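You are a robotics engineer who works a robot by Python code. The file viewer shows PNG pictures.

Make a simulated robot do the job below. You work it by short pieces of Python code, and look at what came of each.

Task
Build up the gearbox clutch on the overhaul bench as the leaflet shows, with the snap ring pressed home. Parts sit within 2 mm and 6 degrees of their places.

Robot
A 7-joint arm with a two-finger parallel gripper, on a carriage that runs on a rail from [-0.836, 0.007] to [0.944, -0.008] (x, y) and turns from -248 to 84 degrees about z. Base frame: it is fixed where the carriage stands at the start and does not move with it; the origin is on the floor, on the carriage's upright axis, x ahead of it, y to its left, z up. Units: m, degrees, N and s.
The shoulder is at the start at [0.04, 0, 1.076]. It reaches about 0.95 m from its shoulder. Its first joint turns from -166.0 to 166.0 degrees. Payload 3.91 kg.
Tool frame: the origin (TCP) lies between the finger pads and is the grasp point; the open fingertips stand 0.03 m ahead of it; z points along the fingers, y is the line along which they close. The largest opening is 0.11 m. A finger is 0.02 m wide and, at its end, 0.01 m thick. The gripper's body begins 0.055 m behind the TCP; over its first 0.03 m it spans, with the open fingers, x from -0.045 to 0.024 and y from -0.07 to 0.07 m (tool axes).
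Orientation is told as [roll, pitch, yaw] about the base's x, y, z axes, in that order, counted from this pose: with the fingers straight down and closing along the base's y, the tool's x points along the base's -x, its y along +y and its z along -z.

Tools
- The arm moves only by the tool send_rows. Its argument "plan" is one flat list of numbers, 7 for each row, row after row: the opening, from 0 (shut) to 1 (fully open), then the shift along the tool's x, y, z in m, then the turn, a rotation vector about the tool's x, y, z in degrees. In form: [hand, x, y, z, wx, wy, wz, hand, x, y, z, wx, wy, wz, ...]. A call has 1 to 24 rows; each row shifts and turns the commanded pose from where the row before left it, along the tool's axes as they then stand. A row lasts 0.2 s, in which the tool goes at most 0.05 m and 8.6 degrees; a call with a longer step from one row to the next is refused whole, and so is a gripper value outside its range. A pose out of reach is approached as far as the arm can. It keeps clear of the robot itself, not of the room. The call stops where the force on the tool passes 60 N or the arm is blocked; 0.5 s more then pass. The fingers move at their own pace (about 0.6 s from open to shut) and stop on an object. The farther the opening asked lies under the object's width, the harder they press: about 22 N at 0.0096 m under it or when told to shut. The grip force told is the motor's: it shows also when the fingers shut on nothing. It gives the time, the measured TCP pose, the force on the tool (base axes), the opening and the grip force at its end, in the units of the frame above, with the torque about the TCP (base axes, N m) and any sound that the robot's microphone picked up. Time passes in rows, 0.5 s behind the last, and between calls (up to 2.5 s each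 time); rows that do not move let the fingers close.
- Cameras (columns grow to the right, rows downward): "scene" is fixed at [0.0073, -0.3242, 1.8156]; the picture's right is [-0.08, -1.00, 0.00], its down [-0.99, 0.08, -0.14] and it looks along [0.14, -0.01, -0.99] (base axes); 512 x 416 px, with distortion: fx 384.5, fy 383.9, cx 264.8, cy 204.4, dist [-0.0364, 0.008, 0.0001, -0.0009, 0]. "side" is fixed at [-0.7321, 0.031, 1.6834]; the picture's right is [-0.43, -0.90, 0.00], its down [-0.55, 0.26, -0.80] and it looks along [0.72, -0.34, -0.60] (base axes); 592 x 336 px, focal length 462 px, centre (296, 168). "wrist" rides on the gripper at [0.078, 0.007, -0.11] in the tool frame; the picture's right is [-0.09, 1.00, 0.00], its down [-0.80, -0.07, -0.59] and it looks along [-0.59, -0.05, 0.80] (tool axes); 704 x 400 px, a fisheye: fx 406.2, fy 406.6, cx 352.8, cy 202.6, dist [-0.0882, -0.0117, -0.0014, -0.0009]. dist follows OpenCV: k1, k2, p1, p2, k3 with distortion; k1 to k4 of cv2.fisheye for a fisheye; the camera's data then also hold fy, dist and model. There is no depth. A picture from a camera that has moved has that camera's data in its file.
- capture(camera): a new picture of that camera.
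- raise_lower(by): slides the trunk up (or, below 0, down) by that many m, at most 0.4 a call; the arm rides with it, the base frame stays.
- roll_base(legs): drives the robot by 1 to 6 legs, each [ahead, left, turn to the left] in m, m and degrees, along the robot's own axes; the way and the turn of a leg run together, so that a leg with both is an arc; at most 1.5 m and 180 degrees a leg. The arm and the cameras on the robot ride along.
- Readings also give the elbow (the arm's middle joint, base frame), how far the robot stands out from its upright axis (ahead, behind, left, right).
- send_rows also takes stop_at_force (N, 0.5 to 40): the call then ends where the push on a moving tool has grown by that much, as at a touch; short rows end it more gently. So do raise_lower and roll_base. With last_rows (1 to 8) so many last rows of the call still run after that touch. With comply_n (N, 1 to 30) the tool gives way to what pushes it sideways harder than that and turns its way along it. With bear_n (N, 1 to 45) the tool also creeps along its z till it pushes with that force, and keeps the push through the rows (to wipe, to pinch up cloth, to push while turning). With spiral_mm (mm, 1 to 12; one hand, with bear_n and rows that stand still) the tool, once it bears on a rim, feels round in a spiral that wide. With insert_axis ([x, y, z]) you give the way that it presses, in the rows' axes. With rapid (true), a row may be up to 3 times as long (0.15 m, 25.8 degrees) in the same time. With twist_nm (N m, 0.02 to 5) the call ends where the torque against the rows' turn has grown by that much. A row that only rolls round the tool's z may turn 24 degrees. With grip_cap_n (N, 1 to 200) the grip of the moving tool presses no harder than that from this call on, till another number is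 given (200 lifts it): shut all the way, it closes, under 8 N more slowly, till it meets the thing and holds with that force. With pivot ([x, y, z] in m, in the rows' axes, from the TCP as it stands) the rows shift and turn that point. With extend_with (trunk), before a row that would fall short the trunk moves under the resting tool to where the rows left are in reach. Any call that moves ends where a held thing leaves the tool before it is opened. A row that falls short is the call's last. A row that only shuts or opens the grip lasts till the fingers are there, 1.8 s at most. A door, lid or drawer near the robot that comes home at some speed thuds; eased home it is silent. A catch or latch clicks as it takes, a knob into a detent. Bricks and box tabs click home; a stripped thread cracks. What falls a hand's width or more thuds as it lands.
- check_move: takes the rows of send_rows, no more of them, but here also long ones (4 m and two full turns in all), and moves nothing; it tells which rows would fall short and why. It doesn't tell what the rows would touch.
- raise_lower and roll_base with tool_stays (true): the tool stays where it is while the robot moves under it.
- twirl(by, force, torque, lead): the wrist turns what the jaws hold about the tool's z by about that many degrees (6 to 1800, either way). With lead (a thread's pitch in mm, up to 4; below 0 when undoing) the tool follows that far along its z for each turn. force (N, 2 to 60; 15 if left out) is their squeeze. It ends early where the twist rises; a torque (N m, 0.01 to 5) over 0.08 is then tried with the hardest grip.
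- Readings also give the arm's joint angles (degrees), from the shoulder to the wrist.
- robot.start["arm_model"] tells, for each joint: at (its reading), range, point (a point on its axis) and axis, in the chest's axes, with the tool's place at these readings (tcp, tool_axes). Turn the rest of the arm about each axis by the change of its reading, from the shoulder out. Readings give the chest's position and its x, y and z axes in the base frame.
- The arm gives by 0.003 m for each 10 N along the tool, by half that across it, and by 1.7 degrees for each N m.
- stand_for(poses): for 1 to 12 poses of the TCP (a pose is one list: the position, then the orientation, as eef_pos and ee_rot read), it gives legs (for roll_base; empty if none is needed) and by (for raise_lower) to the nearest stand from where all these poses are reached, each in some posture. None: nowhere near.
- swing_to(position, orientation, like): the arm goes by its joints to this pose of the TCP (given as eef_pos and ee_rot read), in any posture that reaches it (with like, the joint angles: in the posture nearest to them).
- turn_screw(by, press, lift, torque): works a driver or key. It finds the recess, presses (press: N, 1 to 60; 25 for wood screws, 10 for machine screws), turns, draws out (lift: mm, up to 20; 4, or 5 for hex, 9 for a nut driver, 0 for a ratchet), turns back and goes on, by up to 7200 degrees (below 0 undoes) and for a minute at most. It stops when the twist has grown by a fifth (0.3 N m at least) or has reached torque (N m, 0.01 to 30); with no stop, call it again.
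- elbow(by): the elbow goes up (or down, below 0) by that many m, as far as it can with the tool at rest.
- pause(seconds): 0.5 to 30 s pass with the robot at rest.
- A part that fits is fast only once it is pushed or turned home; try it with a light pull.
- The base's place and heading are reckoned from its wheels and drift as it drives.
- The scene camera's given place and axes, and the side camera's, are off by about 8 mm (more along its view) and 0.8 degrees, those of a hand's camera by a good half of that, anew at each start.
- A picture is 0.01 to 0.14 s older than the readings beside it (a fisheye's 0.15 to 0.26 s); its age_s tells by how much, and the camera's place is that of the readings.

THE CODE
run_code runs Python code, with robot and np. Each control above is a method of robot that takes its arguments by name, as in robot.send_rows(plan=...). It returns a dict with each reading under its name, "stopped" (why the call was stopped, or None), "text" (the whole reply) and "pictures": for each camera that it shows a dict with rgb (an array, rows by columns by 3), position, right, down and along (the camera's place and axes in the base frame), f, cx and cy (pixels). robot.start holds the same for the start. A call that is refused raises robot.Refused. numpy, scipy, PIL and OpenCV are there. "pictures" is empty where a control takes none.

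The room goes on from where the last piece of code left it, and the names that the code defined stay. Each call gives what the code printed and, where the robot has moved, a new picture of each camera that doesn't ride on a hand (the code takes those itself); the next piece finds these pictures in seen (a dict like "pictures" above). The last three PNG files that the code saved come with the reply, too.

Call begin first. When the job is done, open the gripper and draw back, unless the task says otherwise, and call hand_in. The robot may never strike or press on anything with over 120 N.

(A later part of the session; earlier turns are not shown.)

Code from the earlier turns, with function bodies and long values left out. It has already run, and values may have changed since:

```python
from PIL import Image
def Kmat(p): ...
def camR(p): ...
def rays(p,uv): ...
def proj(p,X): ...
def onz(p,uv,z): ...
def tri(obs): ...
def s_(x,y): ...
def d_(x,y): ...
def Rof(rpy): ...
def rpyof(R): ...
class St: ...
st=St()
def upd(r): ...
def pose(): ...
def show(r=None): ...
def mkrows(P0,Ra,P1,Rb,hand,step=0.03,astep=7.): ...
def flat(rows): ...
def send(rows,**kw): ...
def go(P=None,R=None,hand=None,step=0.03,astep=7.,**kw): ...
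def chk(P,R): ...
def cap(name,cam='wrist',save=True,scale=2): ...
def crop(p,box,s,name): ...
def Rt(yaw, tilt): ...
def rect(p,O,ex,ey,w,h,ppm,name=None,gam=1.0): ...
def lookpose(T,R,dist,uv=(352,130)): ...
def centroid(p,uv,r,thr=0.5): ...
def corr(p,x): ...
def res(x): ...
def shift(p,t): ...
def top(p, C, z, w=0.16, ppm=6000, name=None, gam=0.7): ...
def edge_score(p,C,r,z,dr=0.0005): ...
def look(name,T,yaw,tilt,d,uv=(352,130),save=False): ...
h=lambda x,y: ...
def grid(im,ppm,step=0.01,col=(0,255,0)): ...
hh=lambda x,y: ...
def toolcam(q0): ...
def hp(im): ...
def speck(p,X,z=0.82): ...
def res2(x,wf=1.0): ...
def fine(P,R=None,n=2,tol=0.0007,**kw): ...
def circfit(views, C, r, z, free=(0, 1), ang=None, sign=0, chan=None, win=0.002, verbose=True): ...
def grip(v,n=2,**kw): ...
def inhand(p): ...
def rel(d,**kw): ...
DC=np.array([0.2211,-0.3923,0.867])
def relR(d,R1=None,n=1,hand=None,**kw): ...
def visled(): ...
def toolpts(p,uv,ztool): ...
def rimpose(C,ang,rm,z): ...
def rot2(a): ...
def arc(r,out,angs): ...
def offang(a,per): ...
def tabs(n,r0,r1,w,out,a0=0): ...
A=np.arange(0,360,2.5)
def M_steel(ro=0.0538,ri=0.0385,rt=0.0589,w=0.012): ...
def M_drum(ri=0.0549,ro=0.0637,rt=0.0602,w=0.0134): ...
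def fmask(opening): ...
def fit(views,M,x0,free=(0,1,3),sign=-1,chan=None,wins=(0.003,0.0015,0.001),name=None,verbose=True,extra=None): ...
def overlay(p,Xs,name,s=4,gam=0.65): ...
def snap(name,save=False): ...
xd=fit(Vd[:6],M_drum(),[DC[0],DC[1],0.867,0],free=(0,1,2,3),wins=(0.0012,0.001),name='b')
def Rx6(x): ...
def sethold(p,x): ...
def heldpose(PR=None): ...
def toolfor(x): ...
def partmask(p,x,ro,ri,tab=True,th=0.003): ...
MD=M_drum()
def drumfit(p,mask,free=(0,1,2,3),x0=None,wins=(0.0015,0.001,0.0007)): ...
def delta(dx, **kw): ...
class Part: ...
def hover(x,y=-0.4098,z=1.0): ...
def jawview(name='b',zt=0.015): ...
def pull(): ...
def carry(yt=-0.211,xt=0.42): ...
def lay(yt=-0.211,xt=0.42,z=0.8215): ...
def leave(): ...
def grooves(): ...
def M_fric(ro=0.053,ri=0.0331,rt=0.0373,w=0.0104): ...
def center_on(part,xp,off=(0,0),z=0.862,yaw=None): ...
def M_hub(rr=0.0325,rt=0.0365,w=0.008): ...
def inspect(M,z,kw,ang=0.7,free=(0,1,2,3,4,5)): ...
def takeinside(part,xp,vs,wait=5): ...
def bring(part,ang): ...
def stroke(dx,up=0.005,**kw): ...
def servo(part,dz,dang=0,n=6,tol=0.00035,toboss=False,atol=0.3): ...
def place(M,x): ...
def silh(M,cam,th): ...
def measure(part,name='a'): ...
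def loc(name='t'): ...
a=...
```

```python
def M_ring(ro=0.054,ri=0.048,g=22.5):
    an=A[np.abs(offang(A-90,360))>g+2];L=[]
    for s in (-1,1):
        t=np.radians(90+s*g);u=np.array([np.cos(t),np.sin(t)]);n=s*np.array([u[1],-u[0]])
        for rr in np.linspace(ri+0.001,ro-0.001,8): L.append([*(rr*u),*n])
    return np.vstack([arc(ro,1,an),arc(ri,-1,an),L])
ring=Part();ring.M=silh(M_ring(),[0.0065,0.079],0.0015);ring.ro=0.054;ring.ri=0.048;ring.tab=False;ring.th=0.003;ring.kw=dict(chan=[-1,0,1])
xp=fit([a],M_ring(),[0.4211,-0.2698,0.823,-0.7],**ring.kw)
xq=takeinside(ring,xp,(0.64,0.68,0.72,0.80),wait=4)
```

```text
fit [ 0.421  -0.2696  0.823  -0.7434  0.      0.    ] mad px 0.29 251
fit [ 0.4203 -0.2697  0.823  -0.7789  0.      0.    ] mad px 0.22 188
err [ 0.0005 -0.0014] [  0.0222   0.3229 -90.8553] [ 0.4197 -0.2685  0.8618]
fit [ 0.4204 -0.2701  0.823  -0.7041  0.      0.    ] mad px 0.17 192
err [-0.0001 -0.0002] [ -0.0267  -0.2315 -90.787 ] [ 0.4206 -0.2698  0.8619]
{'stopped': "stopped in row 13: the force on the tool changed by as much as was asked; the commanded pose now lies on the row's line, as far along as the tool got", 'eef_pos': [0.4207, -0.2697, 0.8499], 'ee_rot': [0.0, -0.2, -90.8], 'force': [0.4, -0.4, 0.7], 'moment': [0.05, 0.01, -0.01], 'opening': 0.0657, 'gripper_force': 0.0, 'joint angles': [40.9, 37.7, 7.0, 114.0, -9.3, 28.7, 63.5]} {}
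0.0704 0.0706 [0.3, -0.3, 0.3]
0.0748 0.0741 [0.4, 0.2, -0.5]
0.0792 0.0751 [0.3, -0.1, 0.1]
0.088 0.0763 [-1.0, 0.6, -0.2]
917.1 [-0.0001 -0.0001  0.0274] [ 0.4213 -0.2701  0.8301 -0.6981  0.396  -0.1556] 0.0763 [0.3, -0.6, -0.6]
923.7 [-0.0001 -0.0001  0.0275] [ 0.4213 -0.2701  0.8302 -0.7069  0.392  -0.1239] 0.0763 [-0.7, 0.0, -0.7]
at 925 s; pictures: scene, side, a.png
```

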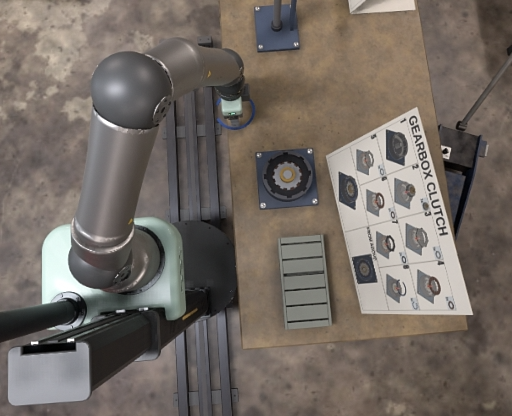

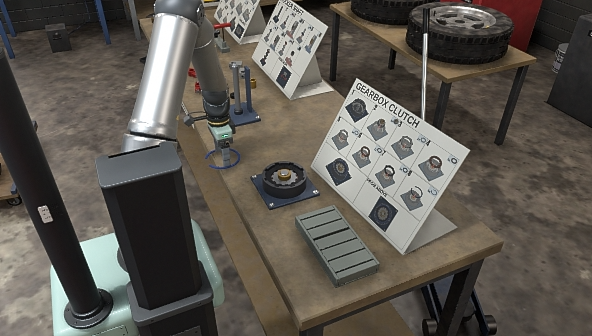

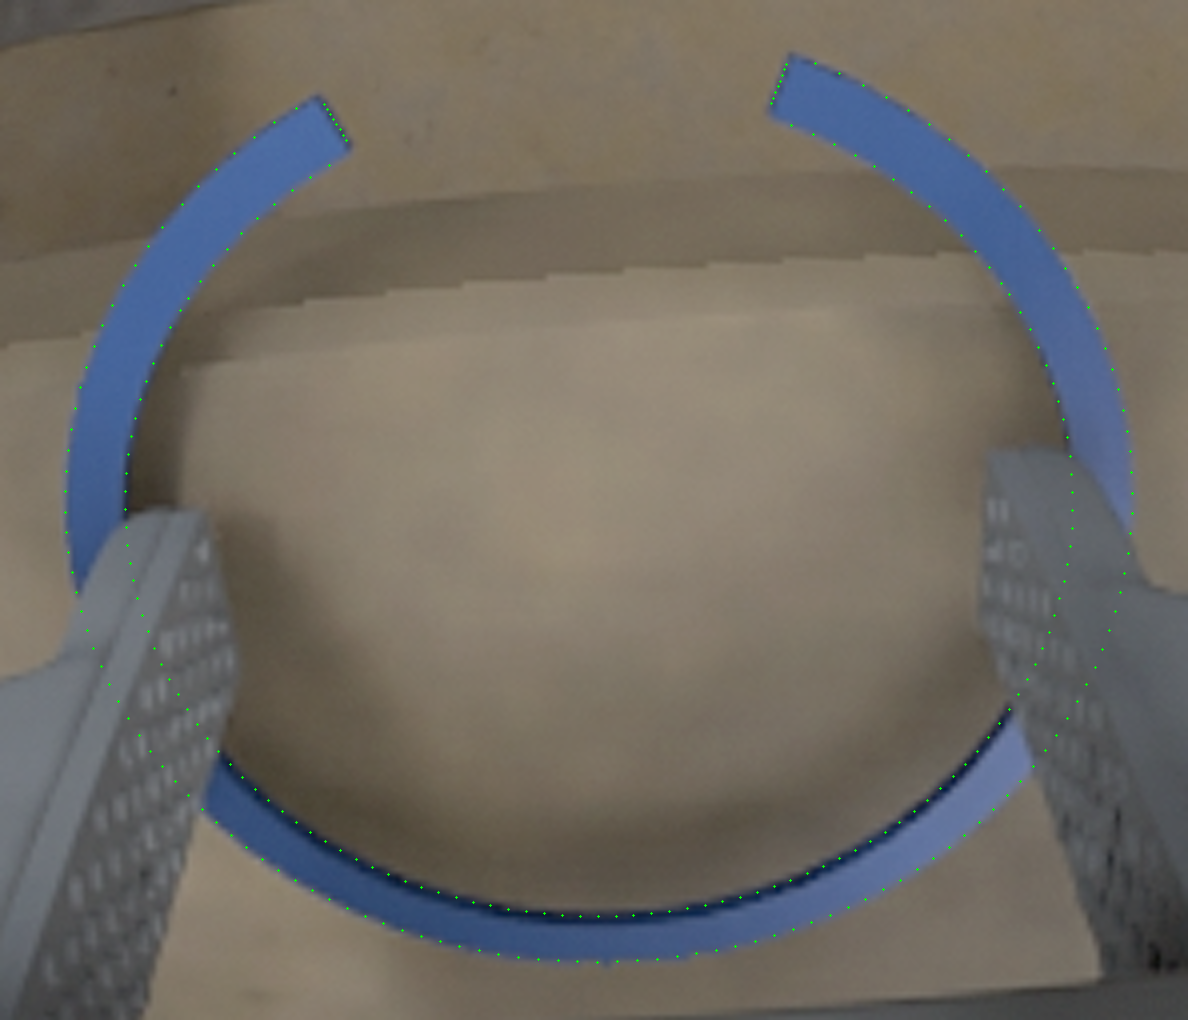

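```python
def bossarc(p):
    ca=rpyof(p['tcp'][1])[2]+180
    an=np.arange(0,360,4.);return arc(0.019,1,an[np.abs(offang(an-ca,360))>40])
def measure(part,name='a'):
    p=snap('q');xq=heldpose(p['tcp'])
    if not getattr(part,'fixed',False):
        xq=fit([p],part.M,xq,free=range(6),verbose=False,wins=(0.002,0.0012,0.0008),**part.kw);sethold(p,xq)
    mk=partmask(p,xq,part.ro,part.ri,part.tab,part.th)
    bo=fit([p],bossarc(p),[DC[0],DC[1],0.8705],free=(0,1,2),chan=[1,0,-1],wins=(0.003,0.0015,0.001),verbose=False)
    x0=xd.copy();x0[:2]=bo[:2];x0[2]=bo[2]-0.0037
    x1=fit([p],np.vstack([MD,arc(0.0637,1,A)]),x0,free=(0,1,2,3),wins=(0.001,0.0007),extra=mk,sign=0,verbose=False)
    overlay(p,[place(part.M,xq)[0],place(np.vstack([MD,arc(0.0637,1,A)]),x1)[0],place(arc(0.019,1,A),bo)[0]],name)
    e=xq-x1;print('plate-drum mm',np.round(e[:3]*1000,2),'deg',np.round(e[3:],2),'| plate-boss',np.round((xq-bo)[:3]*1000,2),'| abs ang %.2f drum %.2f'%(xq[3],x1[3]),'F',st.r['force'],st.r['moment'],'inhand',np.round(st.hp*1000,2))
    return xq,x1,bo
x=heldpose()
go(*toolfor([x[0],x[1]-0.01,0.897,-0.7]),step=0.012)
go(*toolfor([0.36,-0.36,0.905,-90.65]),step=0.012,astep=5);show()
go(*toolfor([DC[0],DC[1],0.897,-90.65]),step=0.015,stop_at_force=4)
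go(*toolfor([DC[0],DC[1],0.881,-90.65]),step=0.004,stop_at_force=3)
e=servo(ring,0.005,dang=-90,n=7,tol=0.0004,atol=0.6)
```

```text
{'stopped': None, 'eef_pos': [0.3582, -0.3601, 0.9338], 'ee_rot': [-0.2, -0.6, 179.3], 'force': [0.0, 0.2, -1.0], 'moment': [0.02, 0.0, -0.02], 'opening': 0.0763, 'gripper_force': 0.1, 'joint angles': [36.2, 30.2, -15.1, 109.9, 10.9, 41.9, 123.1]} {}
plate-drum mm [ 1.09 -1.01 14.04] deg [-90.48  -0.15   0.08] | plate-boss [ 1.   -1.03 10.33] | abs ang -91.10 drum -0.62 F [0.2, 0.3, -0.4] [0.0, -0.01, -0.03] inhand [-0.03 -0.09 27.36]
plate-drum mm [-0.4  -0.13  6.42] deg [-89.75  -0.18   0.05] | plate-boss [-0.54 -0.06  2.78] | abs ang -90.43 drum -0.68 F [0.2, 0.3, -0.5] [-0.04, 0.02, -0.01] inhand [-0.01 -0.06 27.14]
plate-drum mm [-0.41 -0.09  5.69] deg [-89.92  -0.19   0.06] | plate-boss [-0.51 -0.05  2.18] | abs ang -90.46 drum -0.54 F [-0.5, 0.1, 0.9] [-0.01, -0.03, -0.04] inhand [-0.02 -0.09 27.19]
plate-drum mm [ 0.1  -0.5   6.58] deg [-90.35  -0.24   0.17] | plate-boss [-0.08 -0.45  2.96] | abs ang -91.03 drum -0.68 F [-0.5, -0.5, -1.1] [-0.01, 0.02, 0.0] inhand [-0.01 -0.08 27.18]
plate-drum mm [0.24 1.12 4.93] deg [-89.76  -0.15  -0.02] | plate-boss [0.05 1.21 1.1 ] | abs ang -90.37 drum -0.60 F [-0.4, 0.3, -0.1] [0.0, -0.01, -0.03] inhand [ 0.05 -0.01 27.  ]
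plate-drum mm [0.3  0.24 4.75] deg [-90.27  -0.18   0.1 ] | plate-boss [0.28 0.3  1.07] | abs ang -90.98 drum -0.71 F [-0.2, -0.4, -0.2] [-0.02, -0.01, 0.0] inhand [-0.01 -0.07 27.2 ]
at 965 s; pictures: scene, side, a.png
```

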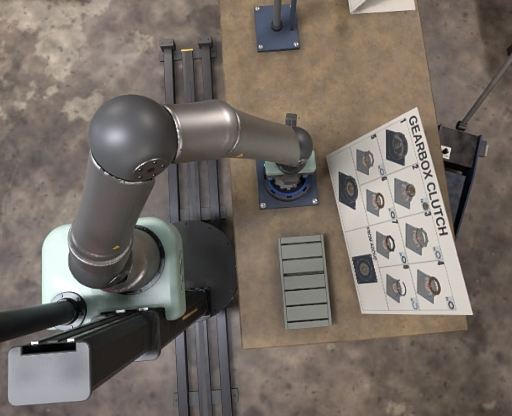

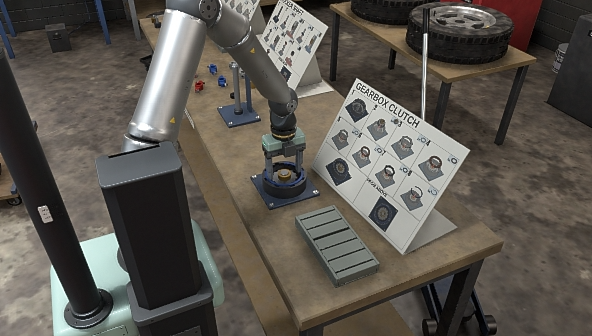

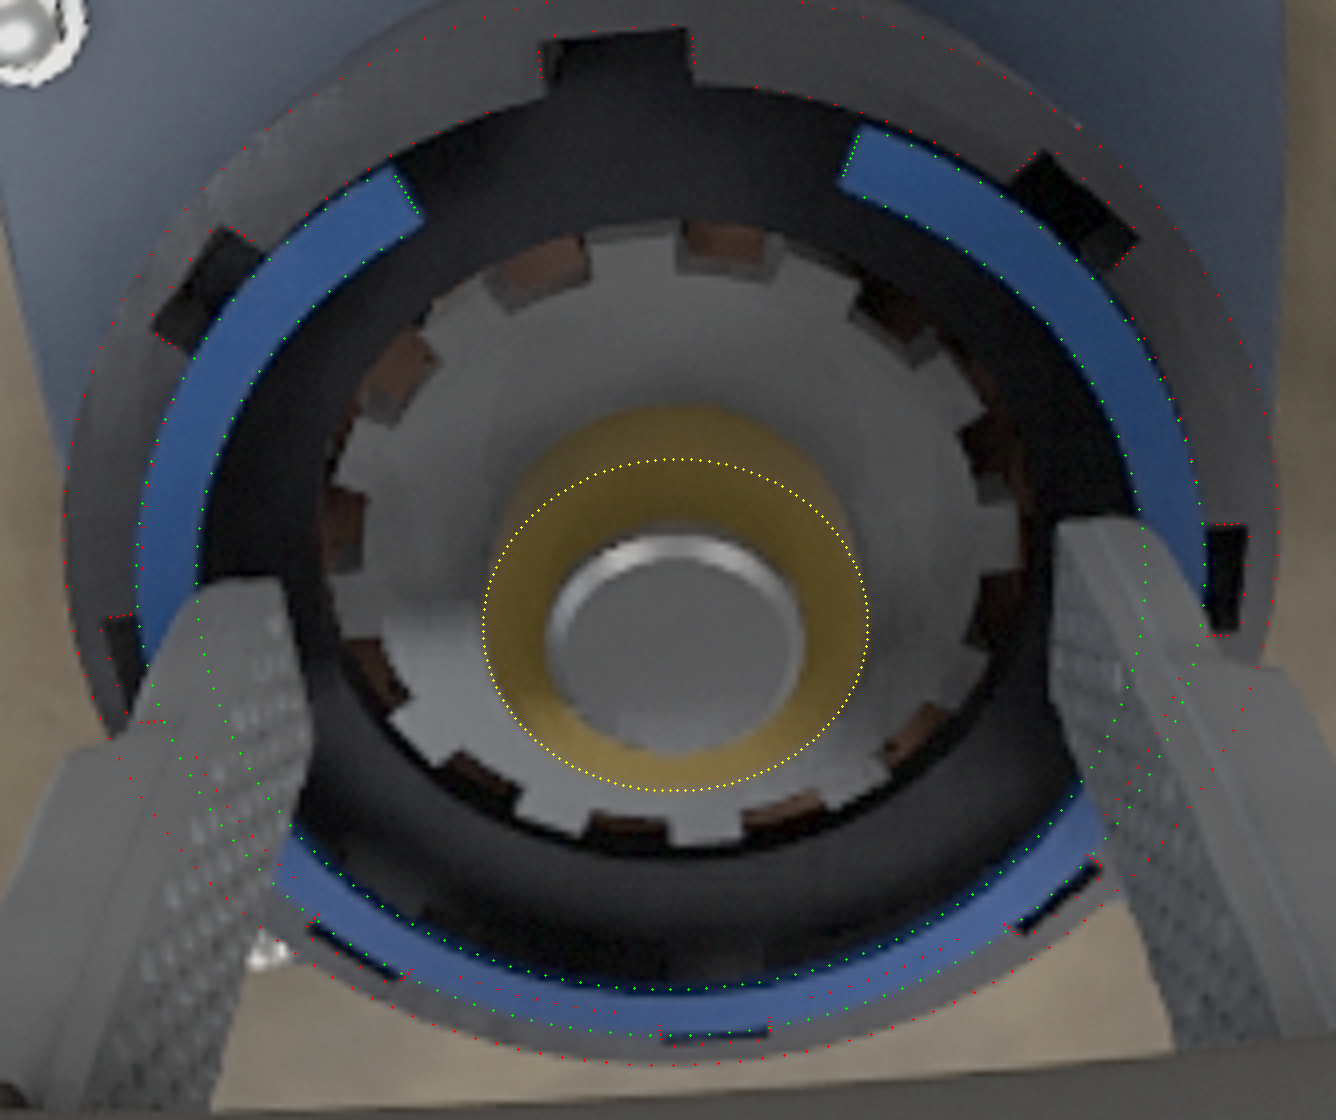

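```python
r=relR([0,0,-0.012],n=14,stop_at_force=3);print(r['text'])
xq,x1,bo=measure(ring)
```

```text
time_s: 969.9
eef_pos: [0.2209, -0.392, 0.8893]
ee_rot: [0.0, -0.5, 178.9]
force: [1.0, 0.5, 0.6]
moment: [0.11, -0.06, 0.01]
opening: 0.0763
gripper_force: 0.0
joint angles: [53.4, 30.0, -13.7, 120.6, 12.4, 30.9, 105.1]
elbow: [0.1634, -0.1856, 1.3841]
joints allow a turn about the tool's z of: [110.0, -340.0]
trunk travel left (down, up): [-0.52, 0.07]
robot x, y, heading: [-0.0021, 0.0009, 0.0]
stands out: [1.155, 1.047, 0.22, 0.448]
chest position: [-0.0006, 0.0008, 1.0745]
chest axes: [[1.0, 0.0, 0.0], [0.0, 1.0, 0.0], [0.0, 0.0, 1.0]]
heard: snap
stopped in row 14: the force on the tool changed by as much as was asked; the commanded pose now lies on the row's line, as far along as the tool got
plate-drum mm [ 0.59 -0.02 -4.05] deg [-90.5    0.35  -0.22] | plate-boss [ 0.68  0.01 -7.56] | abs ang -91.10 drum -0.60 F [2.3, 1.5, 0.2] [0.06, -0.04, -0.03] inhand [-0.04 -0.1  27.14]
at 972 s; pictures: scene, side, a.png
```

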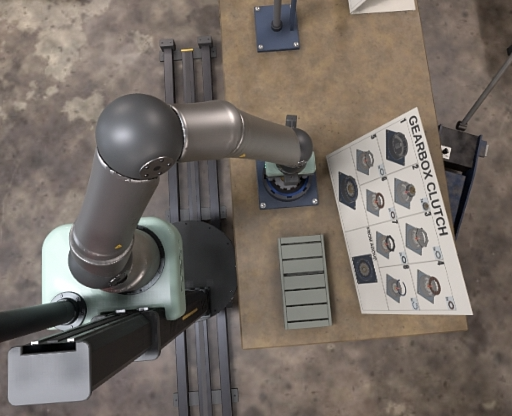

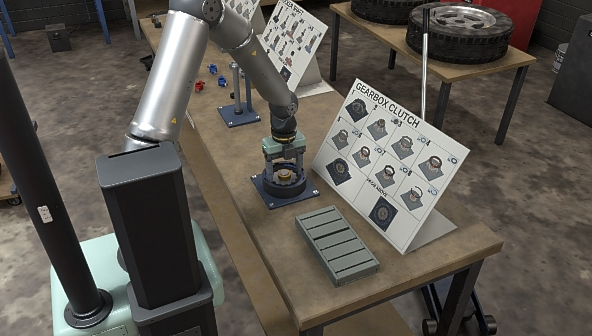

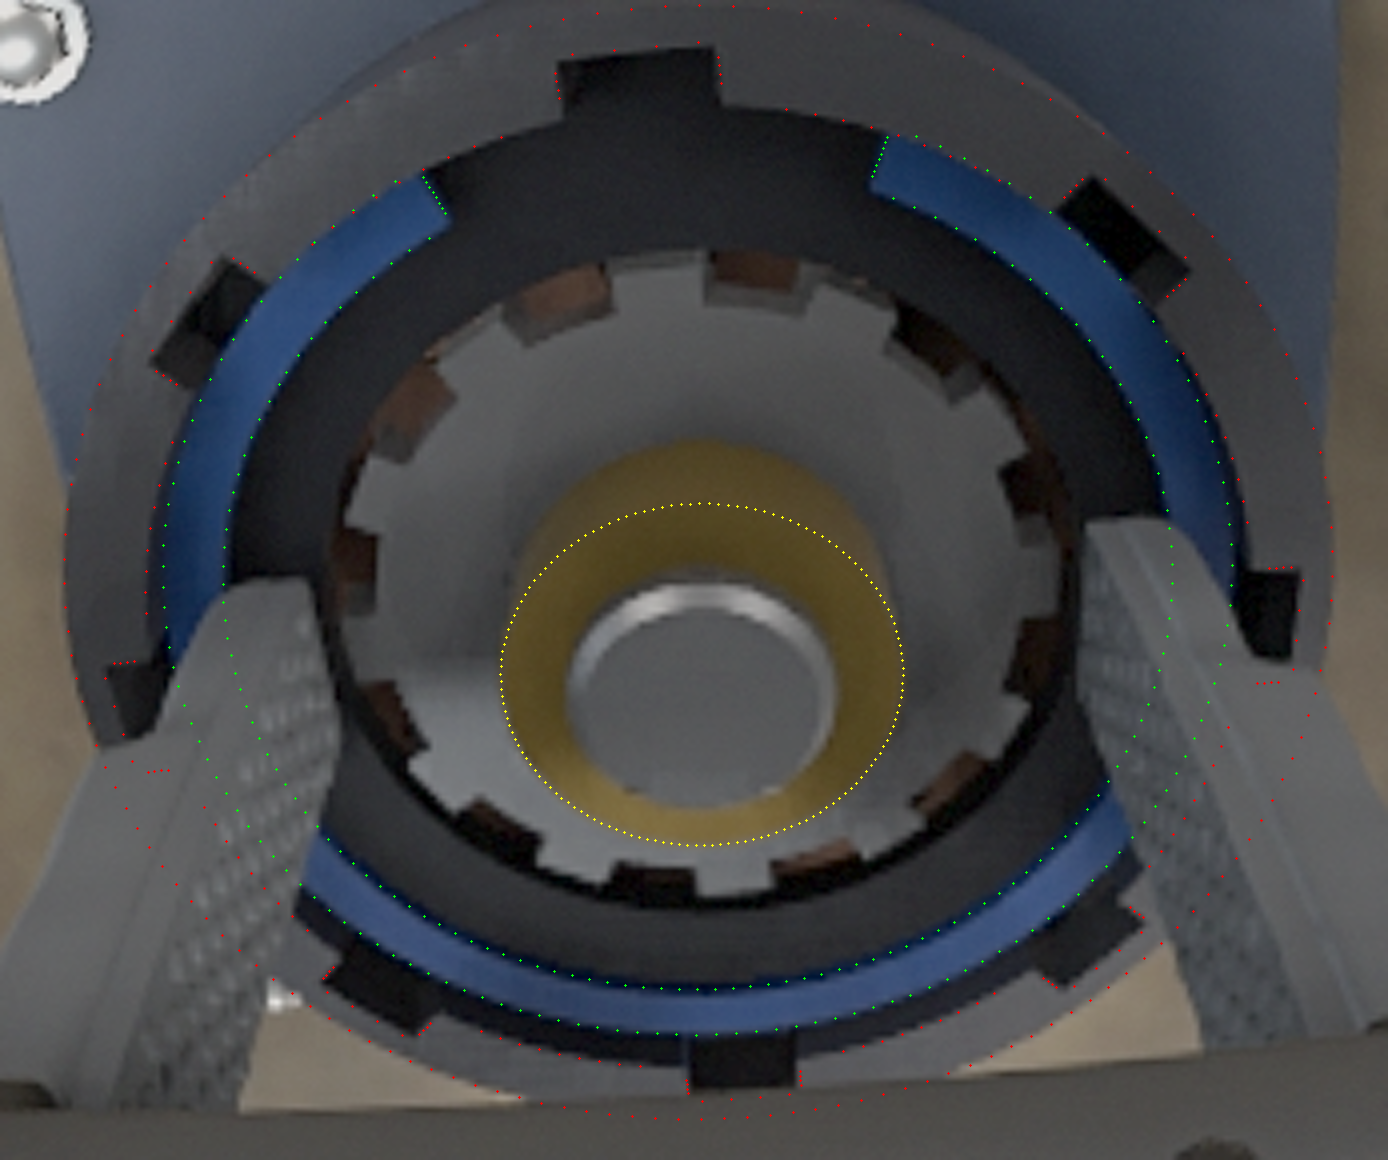

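```python
def heard(r): print([l for l in r['text'].split('\n') if 'heard' in l])
r=relR([0,0,-0.004],n=6,stop_at_force=10);show();heard(r)
xq,x1,bo=measure(ring)
for i in range(5):
    r=relR([0,0,0.001]);r2=upd(robot.pause(seconds=0.5));print(i,st.r['eef_pos'],st.r['force'],st.r['moment']);heard(r)
    if st.r['force'][2]<-4: break
xq,x1,bo=measure(ring)
```

```text
{'stopped': "stopped in row 6: the force on the tool changed by as much as was asked; the commanded pose now lies on the row's line, as far along as the tool got", 'eef_pos': [0.2209, -0.392, 0.8892], 'ee_rot': [0.0, -0.5, 178.9], 'force': [0.2, 2.2, 1.5], 'moment': [0.01, -0.02, 0.0], 'opening': 0.0763, 'gripper_force': 0.0, 'joint angles': [53.3, 30.0, -13.8, 120.5, 12.5, 31.0, 105.0]} {}
[]
plate-drum mm [ 0.64  0.02 -4.06] deg [-90.48   0.07  -0.2 ] | plate-boss [ 0.29  0.1  -8.06] | abs ang -91.08 drum -0.60 F [4.0, 2.8, 1.0] [0.01, -0.05, 0.01] inhand [-0.04 -0.21 27.26]
0 [0.2208, -0.3921, 0.8892] [2.8, 2.3, 0.1] [0.02, -0.04, -0.03]
[]
1 [0.2208, -0.392, 0.8893] [2.9, 2.0, -5.6] [0.01, -0.06, 0.03]
[]
plate-drum mm [ 0.54 -0.03 -3.93] deg [-90.41   0.25  -0.33] | plate-boss [ 0.18  0.07 -8.07] | abs ang -91.03 drum -0.61 F [2.6, 1.9, -4.5] [-0.03, -0.09, -0.02] inhand [ 0.   -0.15 27.1 ]
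at 983 s; pictures: scene, side, a.png
```

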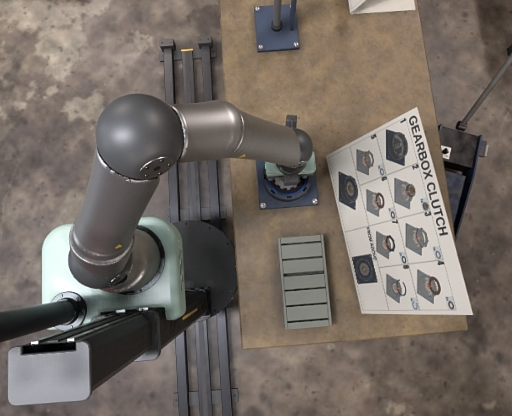

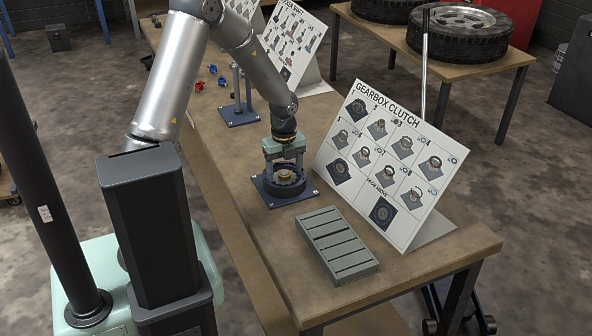

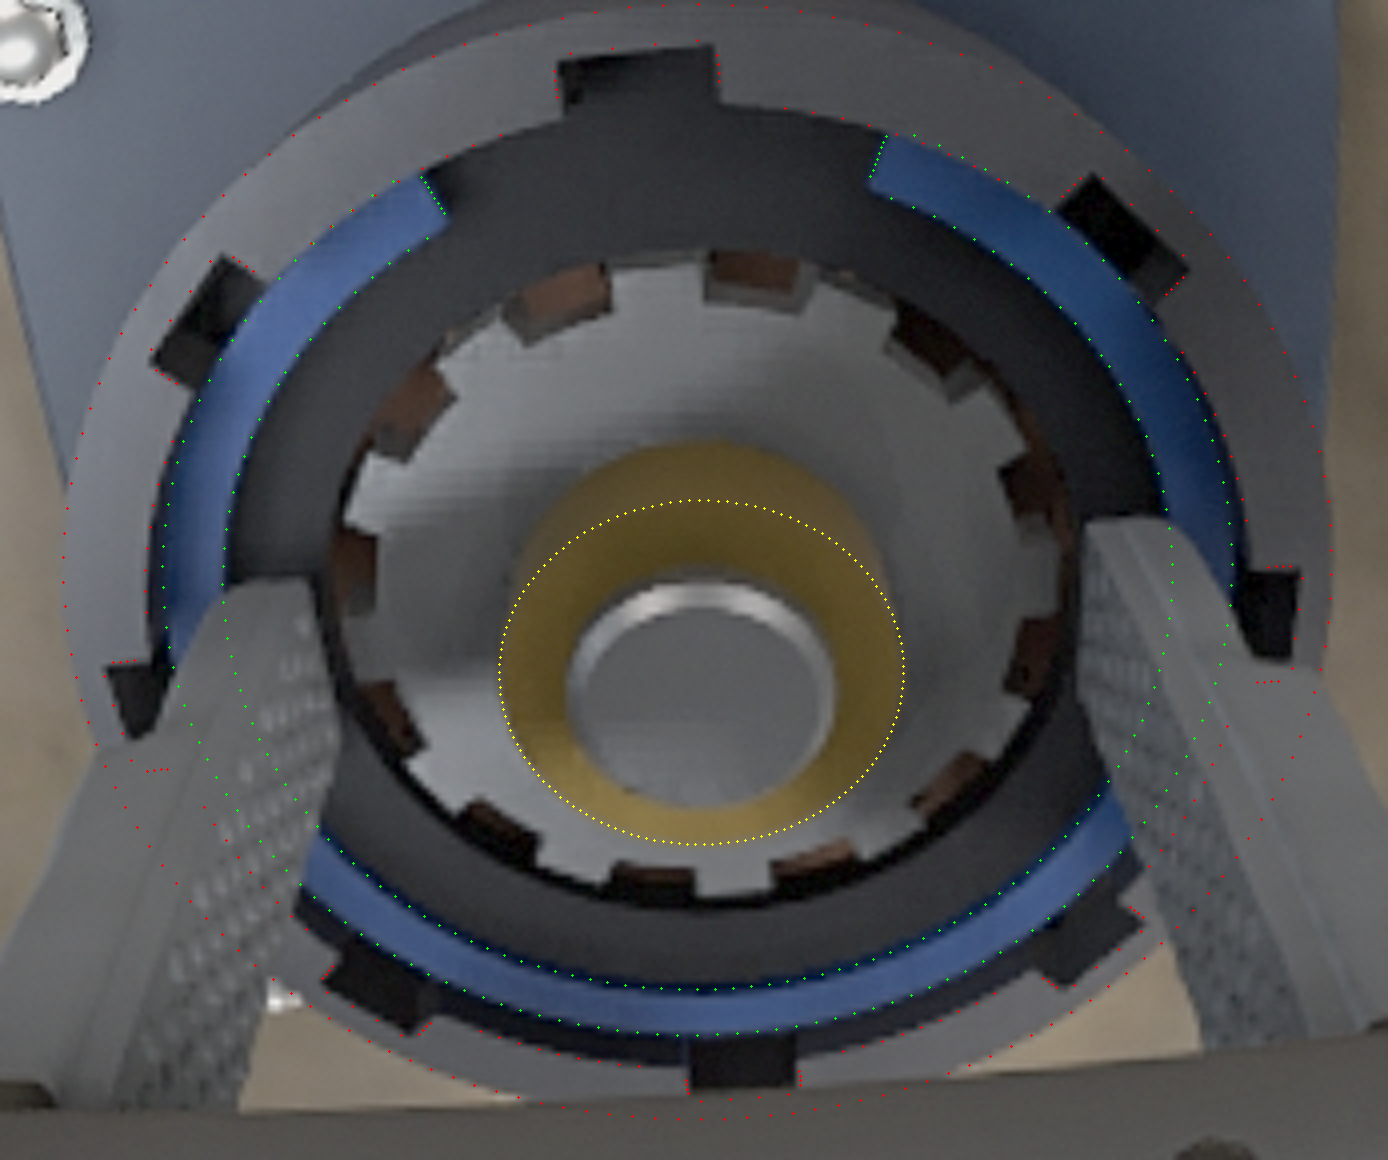

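```python
r=relR([0,0,-0.0015]);show()
r=grip(0.72,2);heard(r);r=grip(0.6,3);heard(r);show()
r=relR([0,0,0.03],n=8,stop_at_force=4);show();heard(r)
go(pose()[0]+[0,0,0.03],Rt(-130,0))
xs,vs=inspect(M_ring(),0.8625,ring.kw,ang=-91)
```

```text
{'stopped': None, 'eef_pos': [0.2208, -0.392, 0.8893], 'ee_rot': [0.0, -0.4, 178.9], 'force': [0.6, 2.2, 1.8], 'moment': [0.02, -0.07, 0.05], 'opening': 0.0763, 'gripper_force': 0.0, 'joint angles': [53.4, 30.1, -13.7, 120.5, 12.6, 30.9, 104.8]} {}
[]
[]
{'stopped': None, 'eef_pos': [0.2212, -0.3928, 0.8895], 'ee_rot': [0.0, -0.5, 178.9], 'force': [-0.7, 0.1, 0.4], 'moment': [-0.01, -0.02, -0.01], 'opening': 0.0662, 'gripper_force': 0.1, 'joint angles': [53.5, 30.2, -13.8, 120.4, 12.7, 31.0, 104.7]} {}
{'stopped': None, 'eef_pos': [0.2212, -0.3917, 0.9202], 'ee_rot': [0.0, -0.4, 178.9], 'force': [-0.2, -0.3, -0.2], 'moment': [0.01, 0.01, 0.0], 'opening': 0.0662, 'gripper_force': 0.0, 'joint angles': [51.7, 26.4, -15.6, 120.1, 11.2, 35.1, 106.1]} {}
[]
a1 [ 0.2243 -0.3925  0.9771]
a2 [ 0.2453 -0.3568  0.9684]
a3 [ 0.1848 -0.3826  0.9705]
fit [  0.221   -0.392    0.8616 -91.4786  -1.0324  -0.7194] mad px 0.46 684
rel drum mm [-0.17  0.48 -4.83] [-90.8   -1.03  -0.72]
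at 1002 s; pictures: scene, side, a.png
```

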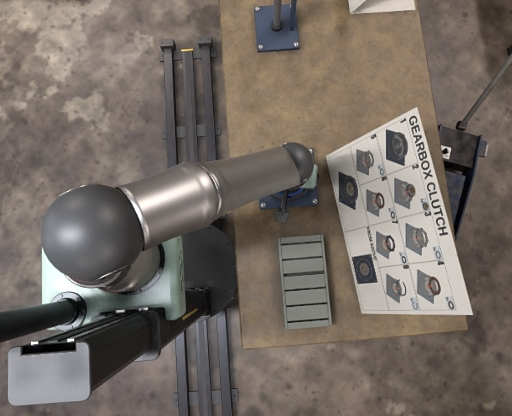

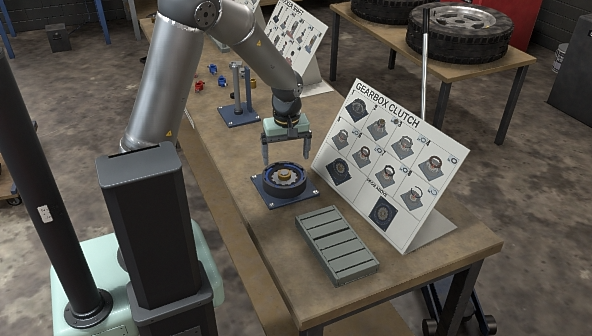

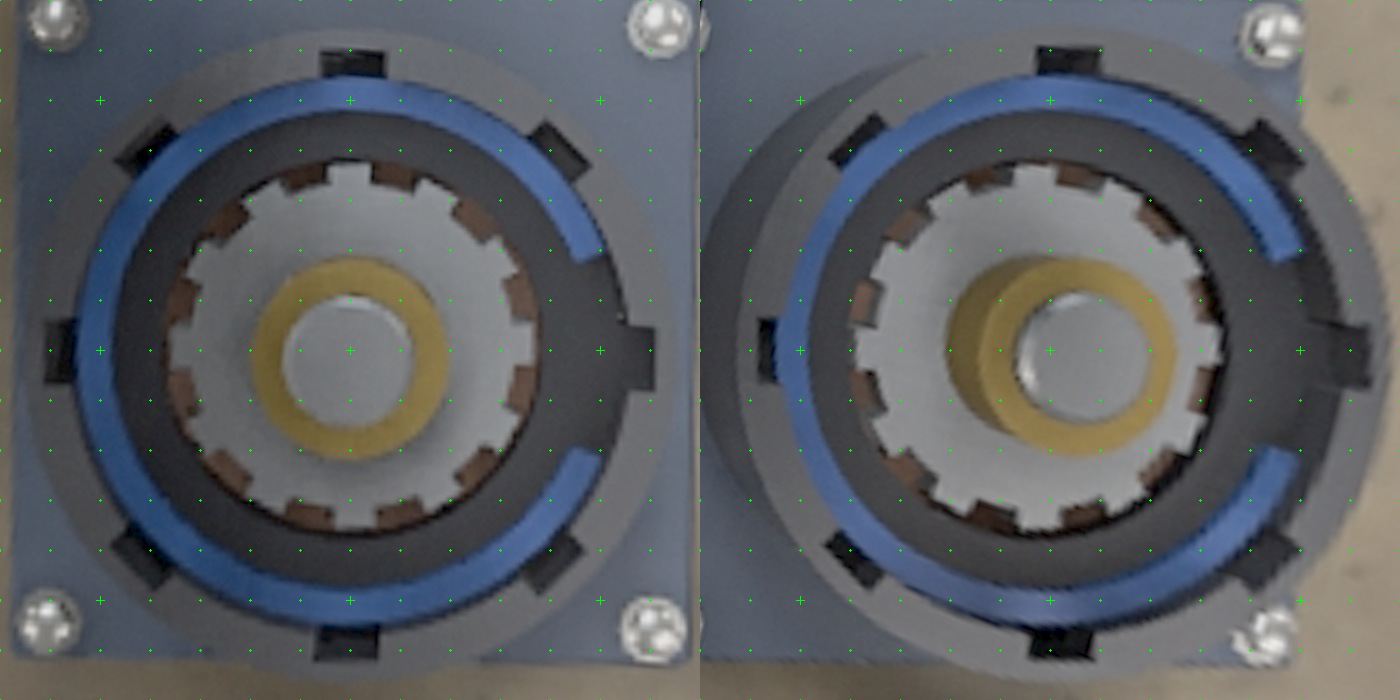

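```python
for yaw in (-45.6,-135.6):
    go([DC[0],DC[1],0.94],Rt(yaw,0),hand=0.75)
    fine(np.array([DC[0],DC[1],0.904]),Rt(yaw,0),step=0.008,stop_at_force=4)
    for i in range(3):
        e,p,x1=loc()
        if np.hypot(*e[:2])<0.0008: break
        relR([-0.7*e[0],-0.7*e[1],0])
    r=relR([0,0,-0.014],n=14,stop_at_force=4);heard(r)
    e,p,x1=loc()
    if e[2]<-0.003:
        r=send([[0.75,0,0,0,0,0,0]]*8,bear_n=20);heard(r);show()
        e,p,x1=loc()
    r=relR([0,0,0.05],n=10);heard(r);show()
```

```text
tip-drum mm [-0.81 -0.04  6.12] tip-boss [-0.99  0.02  2.23] rpy [  0.   -0.1 -45.4] F [0.0, -0.8, 0.0] [0.01, 0.02, 0.02] z 0.9024
tip-drum mm [ 0.27 -0.22  4.84] tip-boss [ 0.05 -0.06  1.16] rpy [  0.1  -0.1 -45.4] F [0.4, 0.1, -0.3] [0.01, 0.01, -0.03] z 0.902
[]
tip-drum mm [ 1.02 -0.13 -4.39] tip-boss [ 0.78  0.04 -8.15] rpy [  0.1  -0.1 -45.5] F [-0.2, -0.1, 0.4] [-0.01, 0.0, 0.04] z 0.8933
[]
{'stopped': None, 'eef_pos': [0.2226, -0.3922, 0.893], 'ee_rot': [0.1, -0.2, -45.4], 'force': [-0.6, 2.5, 21.8], 'moment': [0.09, 0.05, -0.02], 'opening': 0.0824, 'gripper_force': 0.0, 'joint angles': [72.6, 29.5, 8.9, 120.3, -8.5, 30.5, -12.1]} {}
tip-drum mm [ 1.03 -0.15 -4.83] tip-boss [ 0.82  0.   -8.52] rpy [  0.1  -0.2 -45.5] F [-1.6, 1.6, 20.6] [0.09, 0.01, 0.0] z 0.893
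[]
{'stopped': None, 'eef_pos': [0.2222, -0.3932, 0.9352], 'ee_rot': [-0.1, 0.0, -45.7], 'force': [0.4, 0.6, -0.5], 'moment': [-0.02, 0.0, 0.03], 'opening': 0.0824, 'gripper_force': 0.0, 'joint angles': [73.4, 24.3, 9.8, 119.5, -6.7, 36.7, -13.7]} {}
tip-drum mm [1.42 0.33 7.8 ] tip-boss [1.18 0.34 3.85] rpy [  -0.3    0.4 -135.7] F [0.0, 0.7, 0.1] [-0.03, -0.02, -0.01] z 0.9044
tip-drum mm [ 0.33 -0.59  7.69] tip-boss [ 0.16 -0.57  3.86] rpy [  -0.2    0.4 -135.7] F [0.1, -0.3, 0.4] [0.0, 0.0, -0.01] z 0.9051
[]
tip-drum mm [ 0.75  0.3  -4.12] tip-boss [ 0.69  0.39 -7.87] rpy [  -0.2    0.4 -135.7] F [-0.6, 0.5, 0.0] [0.0, -0.02, 0.03] z 0.8931
[]
{'stopped': None, 'eef_pos': [0.2193, -0.3925, 0.8926], 'ee_rot': [0.0, 0.6, -135.7], 'force': [1.7, 2.1, 21.2], 'moment': [0.06, -0.04, -0.04], 'opening': 0.0819, 'gripper_force': 0.0, 'joint angles': [56.9, 29.7, -10.1, 120.3, 10.6, 31.0, 60.9]} {}
tip-drum mm [ 0.79  0.13 -4.81] tip-boss [ 0.77  0.21 -8.48] rpy [  -0.     0.5 -135.7] F [1.3, 2.4, 20.9] [0.06, -0.09, -0.05] z 0.8926
[]
{'stopped': None, 'eef_pos': [0.2197, -0.3914, 0.9356], 'ee_rot': [-0.2, 0.4, -135.8], 'force': [0.1, -0.3, 0.1], 'moment': [0.0, 0.03, 0.01], 'opening': 0.0824, 'gripper_force': 0.1, 'joint angles': [54.9, 24.3, -12.3, 119.7, 8.8, 37.1, 62.6]} {}
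at 1034 s; pictures: scene, side
```

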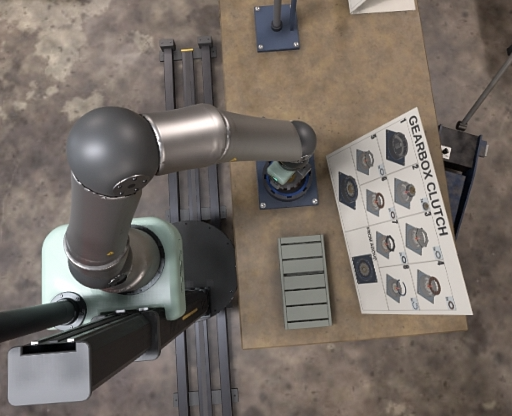

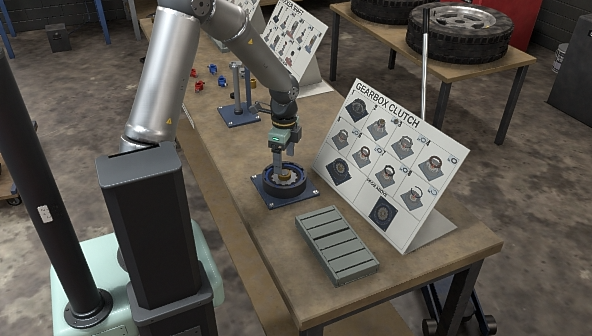

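```python
xs,vs=inspect(M_ring(),0.8625,ring.kw,ang=-91,free=(0,1,2,3))
go(pose()[0]+[0,0,0.08],hand=1.0)
go([0.41,-0.21,1.14],[0,0,0]);show()
s0=robot.start['pictures']['scene']['rgb'];s1=cap('fin','scene',save=False)['rgb']
Image.fromarray(np.hstack([s0[0:360,215:490],s1[0:360,215:490]])).resize((1375,900),Image.BICUBIC).save('b.png')
```

```text
a1 [ 0.2243 -0.3925  0.9771]
a2 [ 0.2453 -0.3568  0.9684]
a3 [ 0.1848 -0.3826  0.9705]
fit [  0.2211  -0.392    0.8619 -91.3699   0.       0.    ] mad px 0.52 679
rel drum mm [-0.07  0.42 -4.5 ] [-90.69   0.     0.  ]
{'stopped': None, 'eef_pos': [0.4135, -0.2082, 1.1398], 'ee_rot': [0.2, 0.2, -0.1], 'force': [0.1, -0.6, 0.3], 'moment': [0.02, 0.0, -0.01], 'opening': 0.1101, 'gripper_force': 0.0, 'joint angles': [61.0, 8.0, 35.0, 106.1, -4.9, 67.7, -24.3]} {}
at 1047 s; pictures: scene, side, a.png, b.png
```

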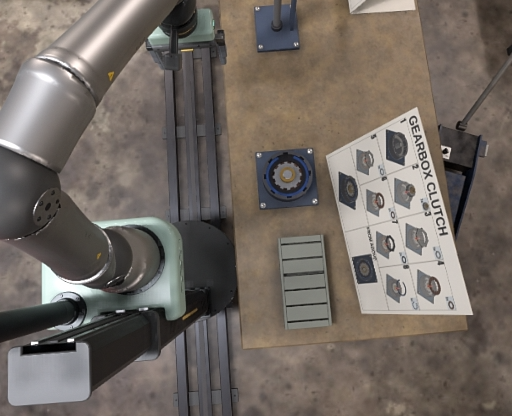

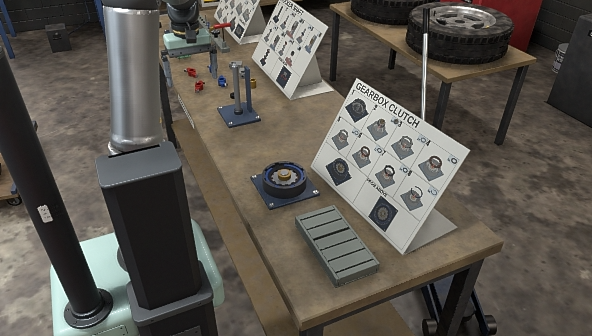

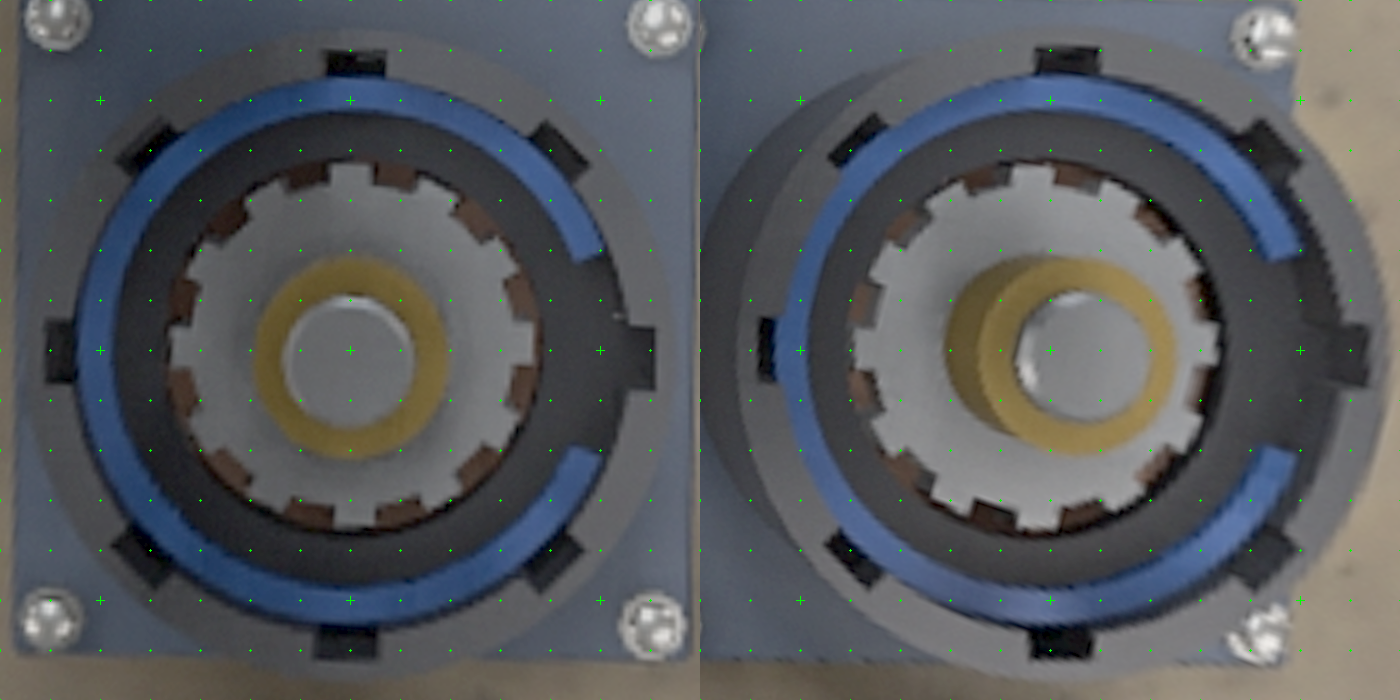

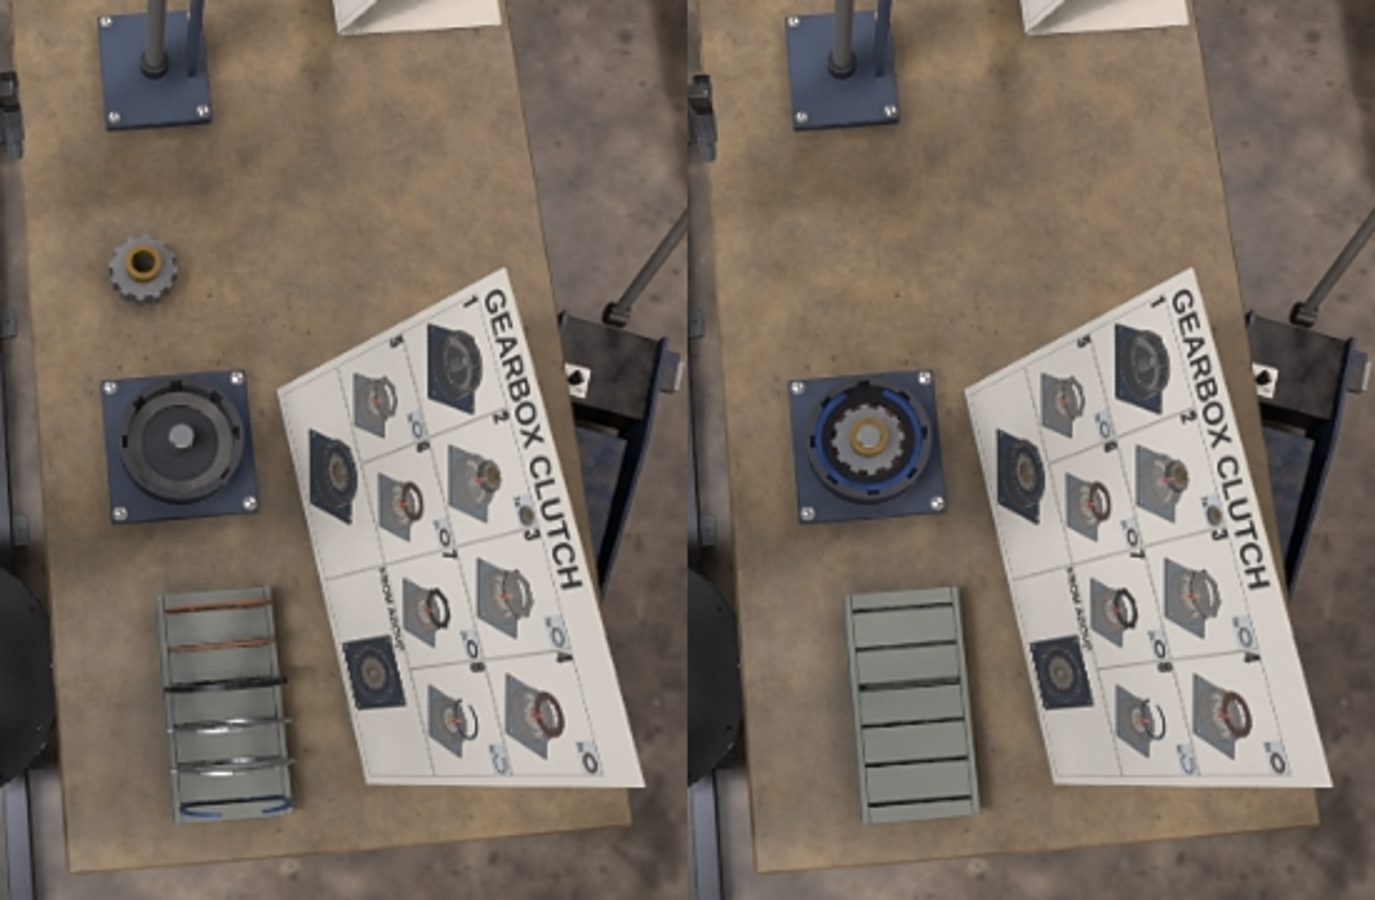

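Request:
hand_in()

```text
Handed in.
```

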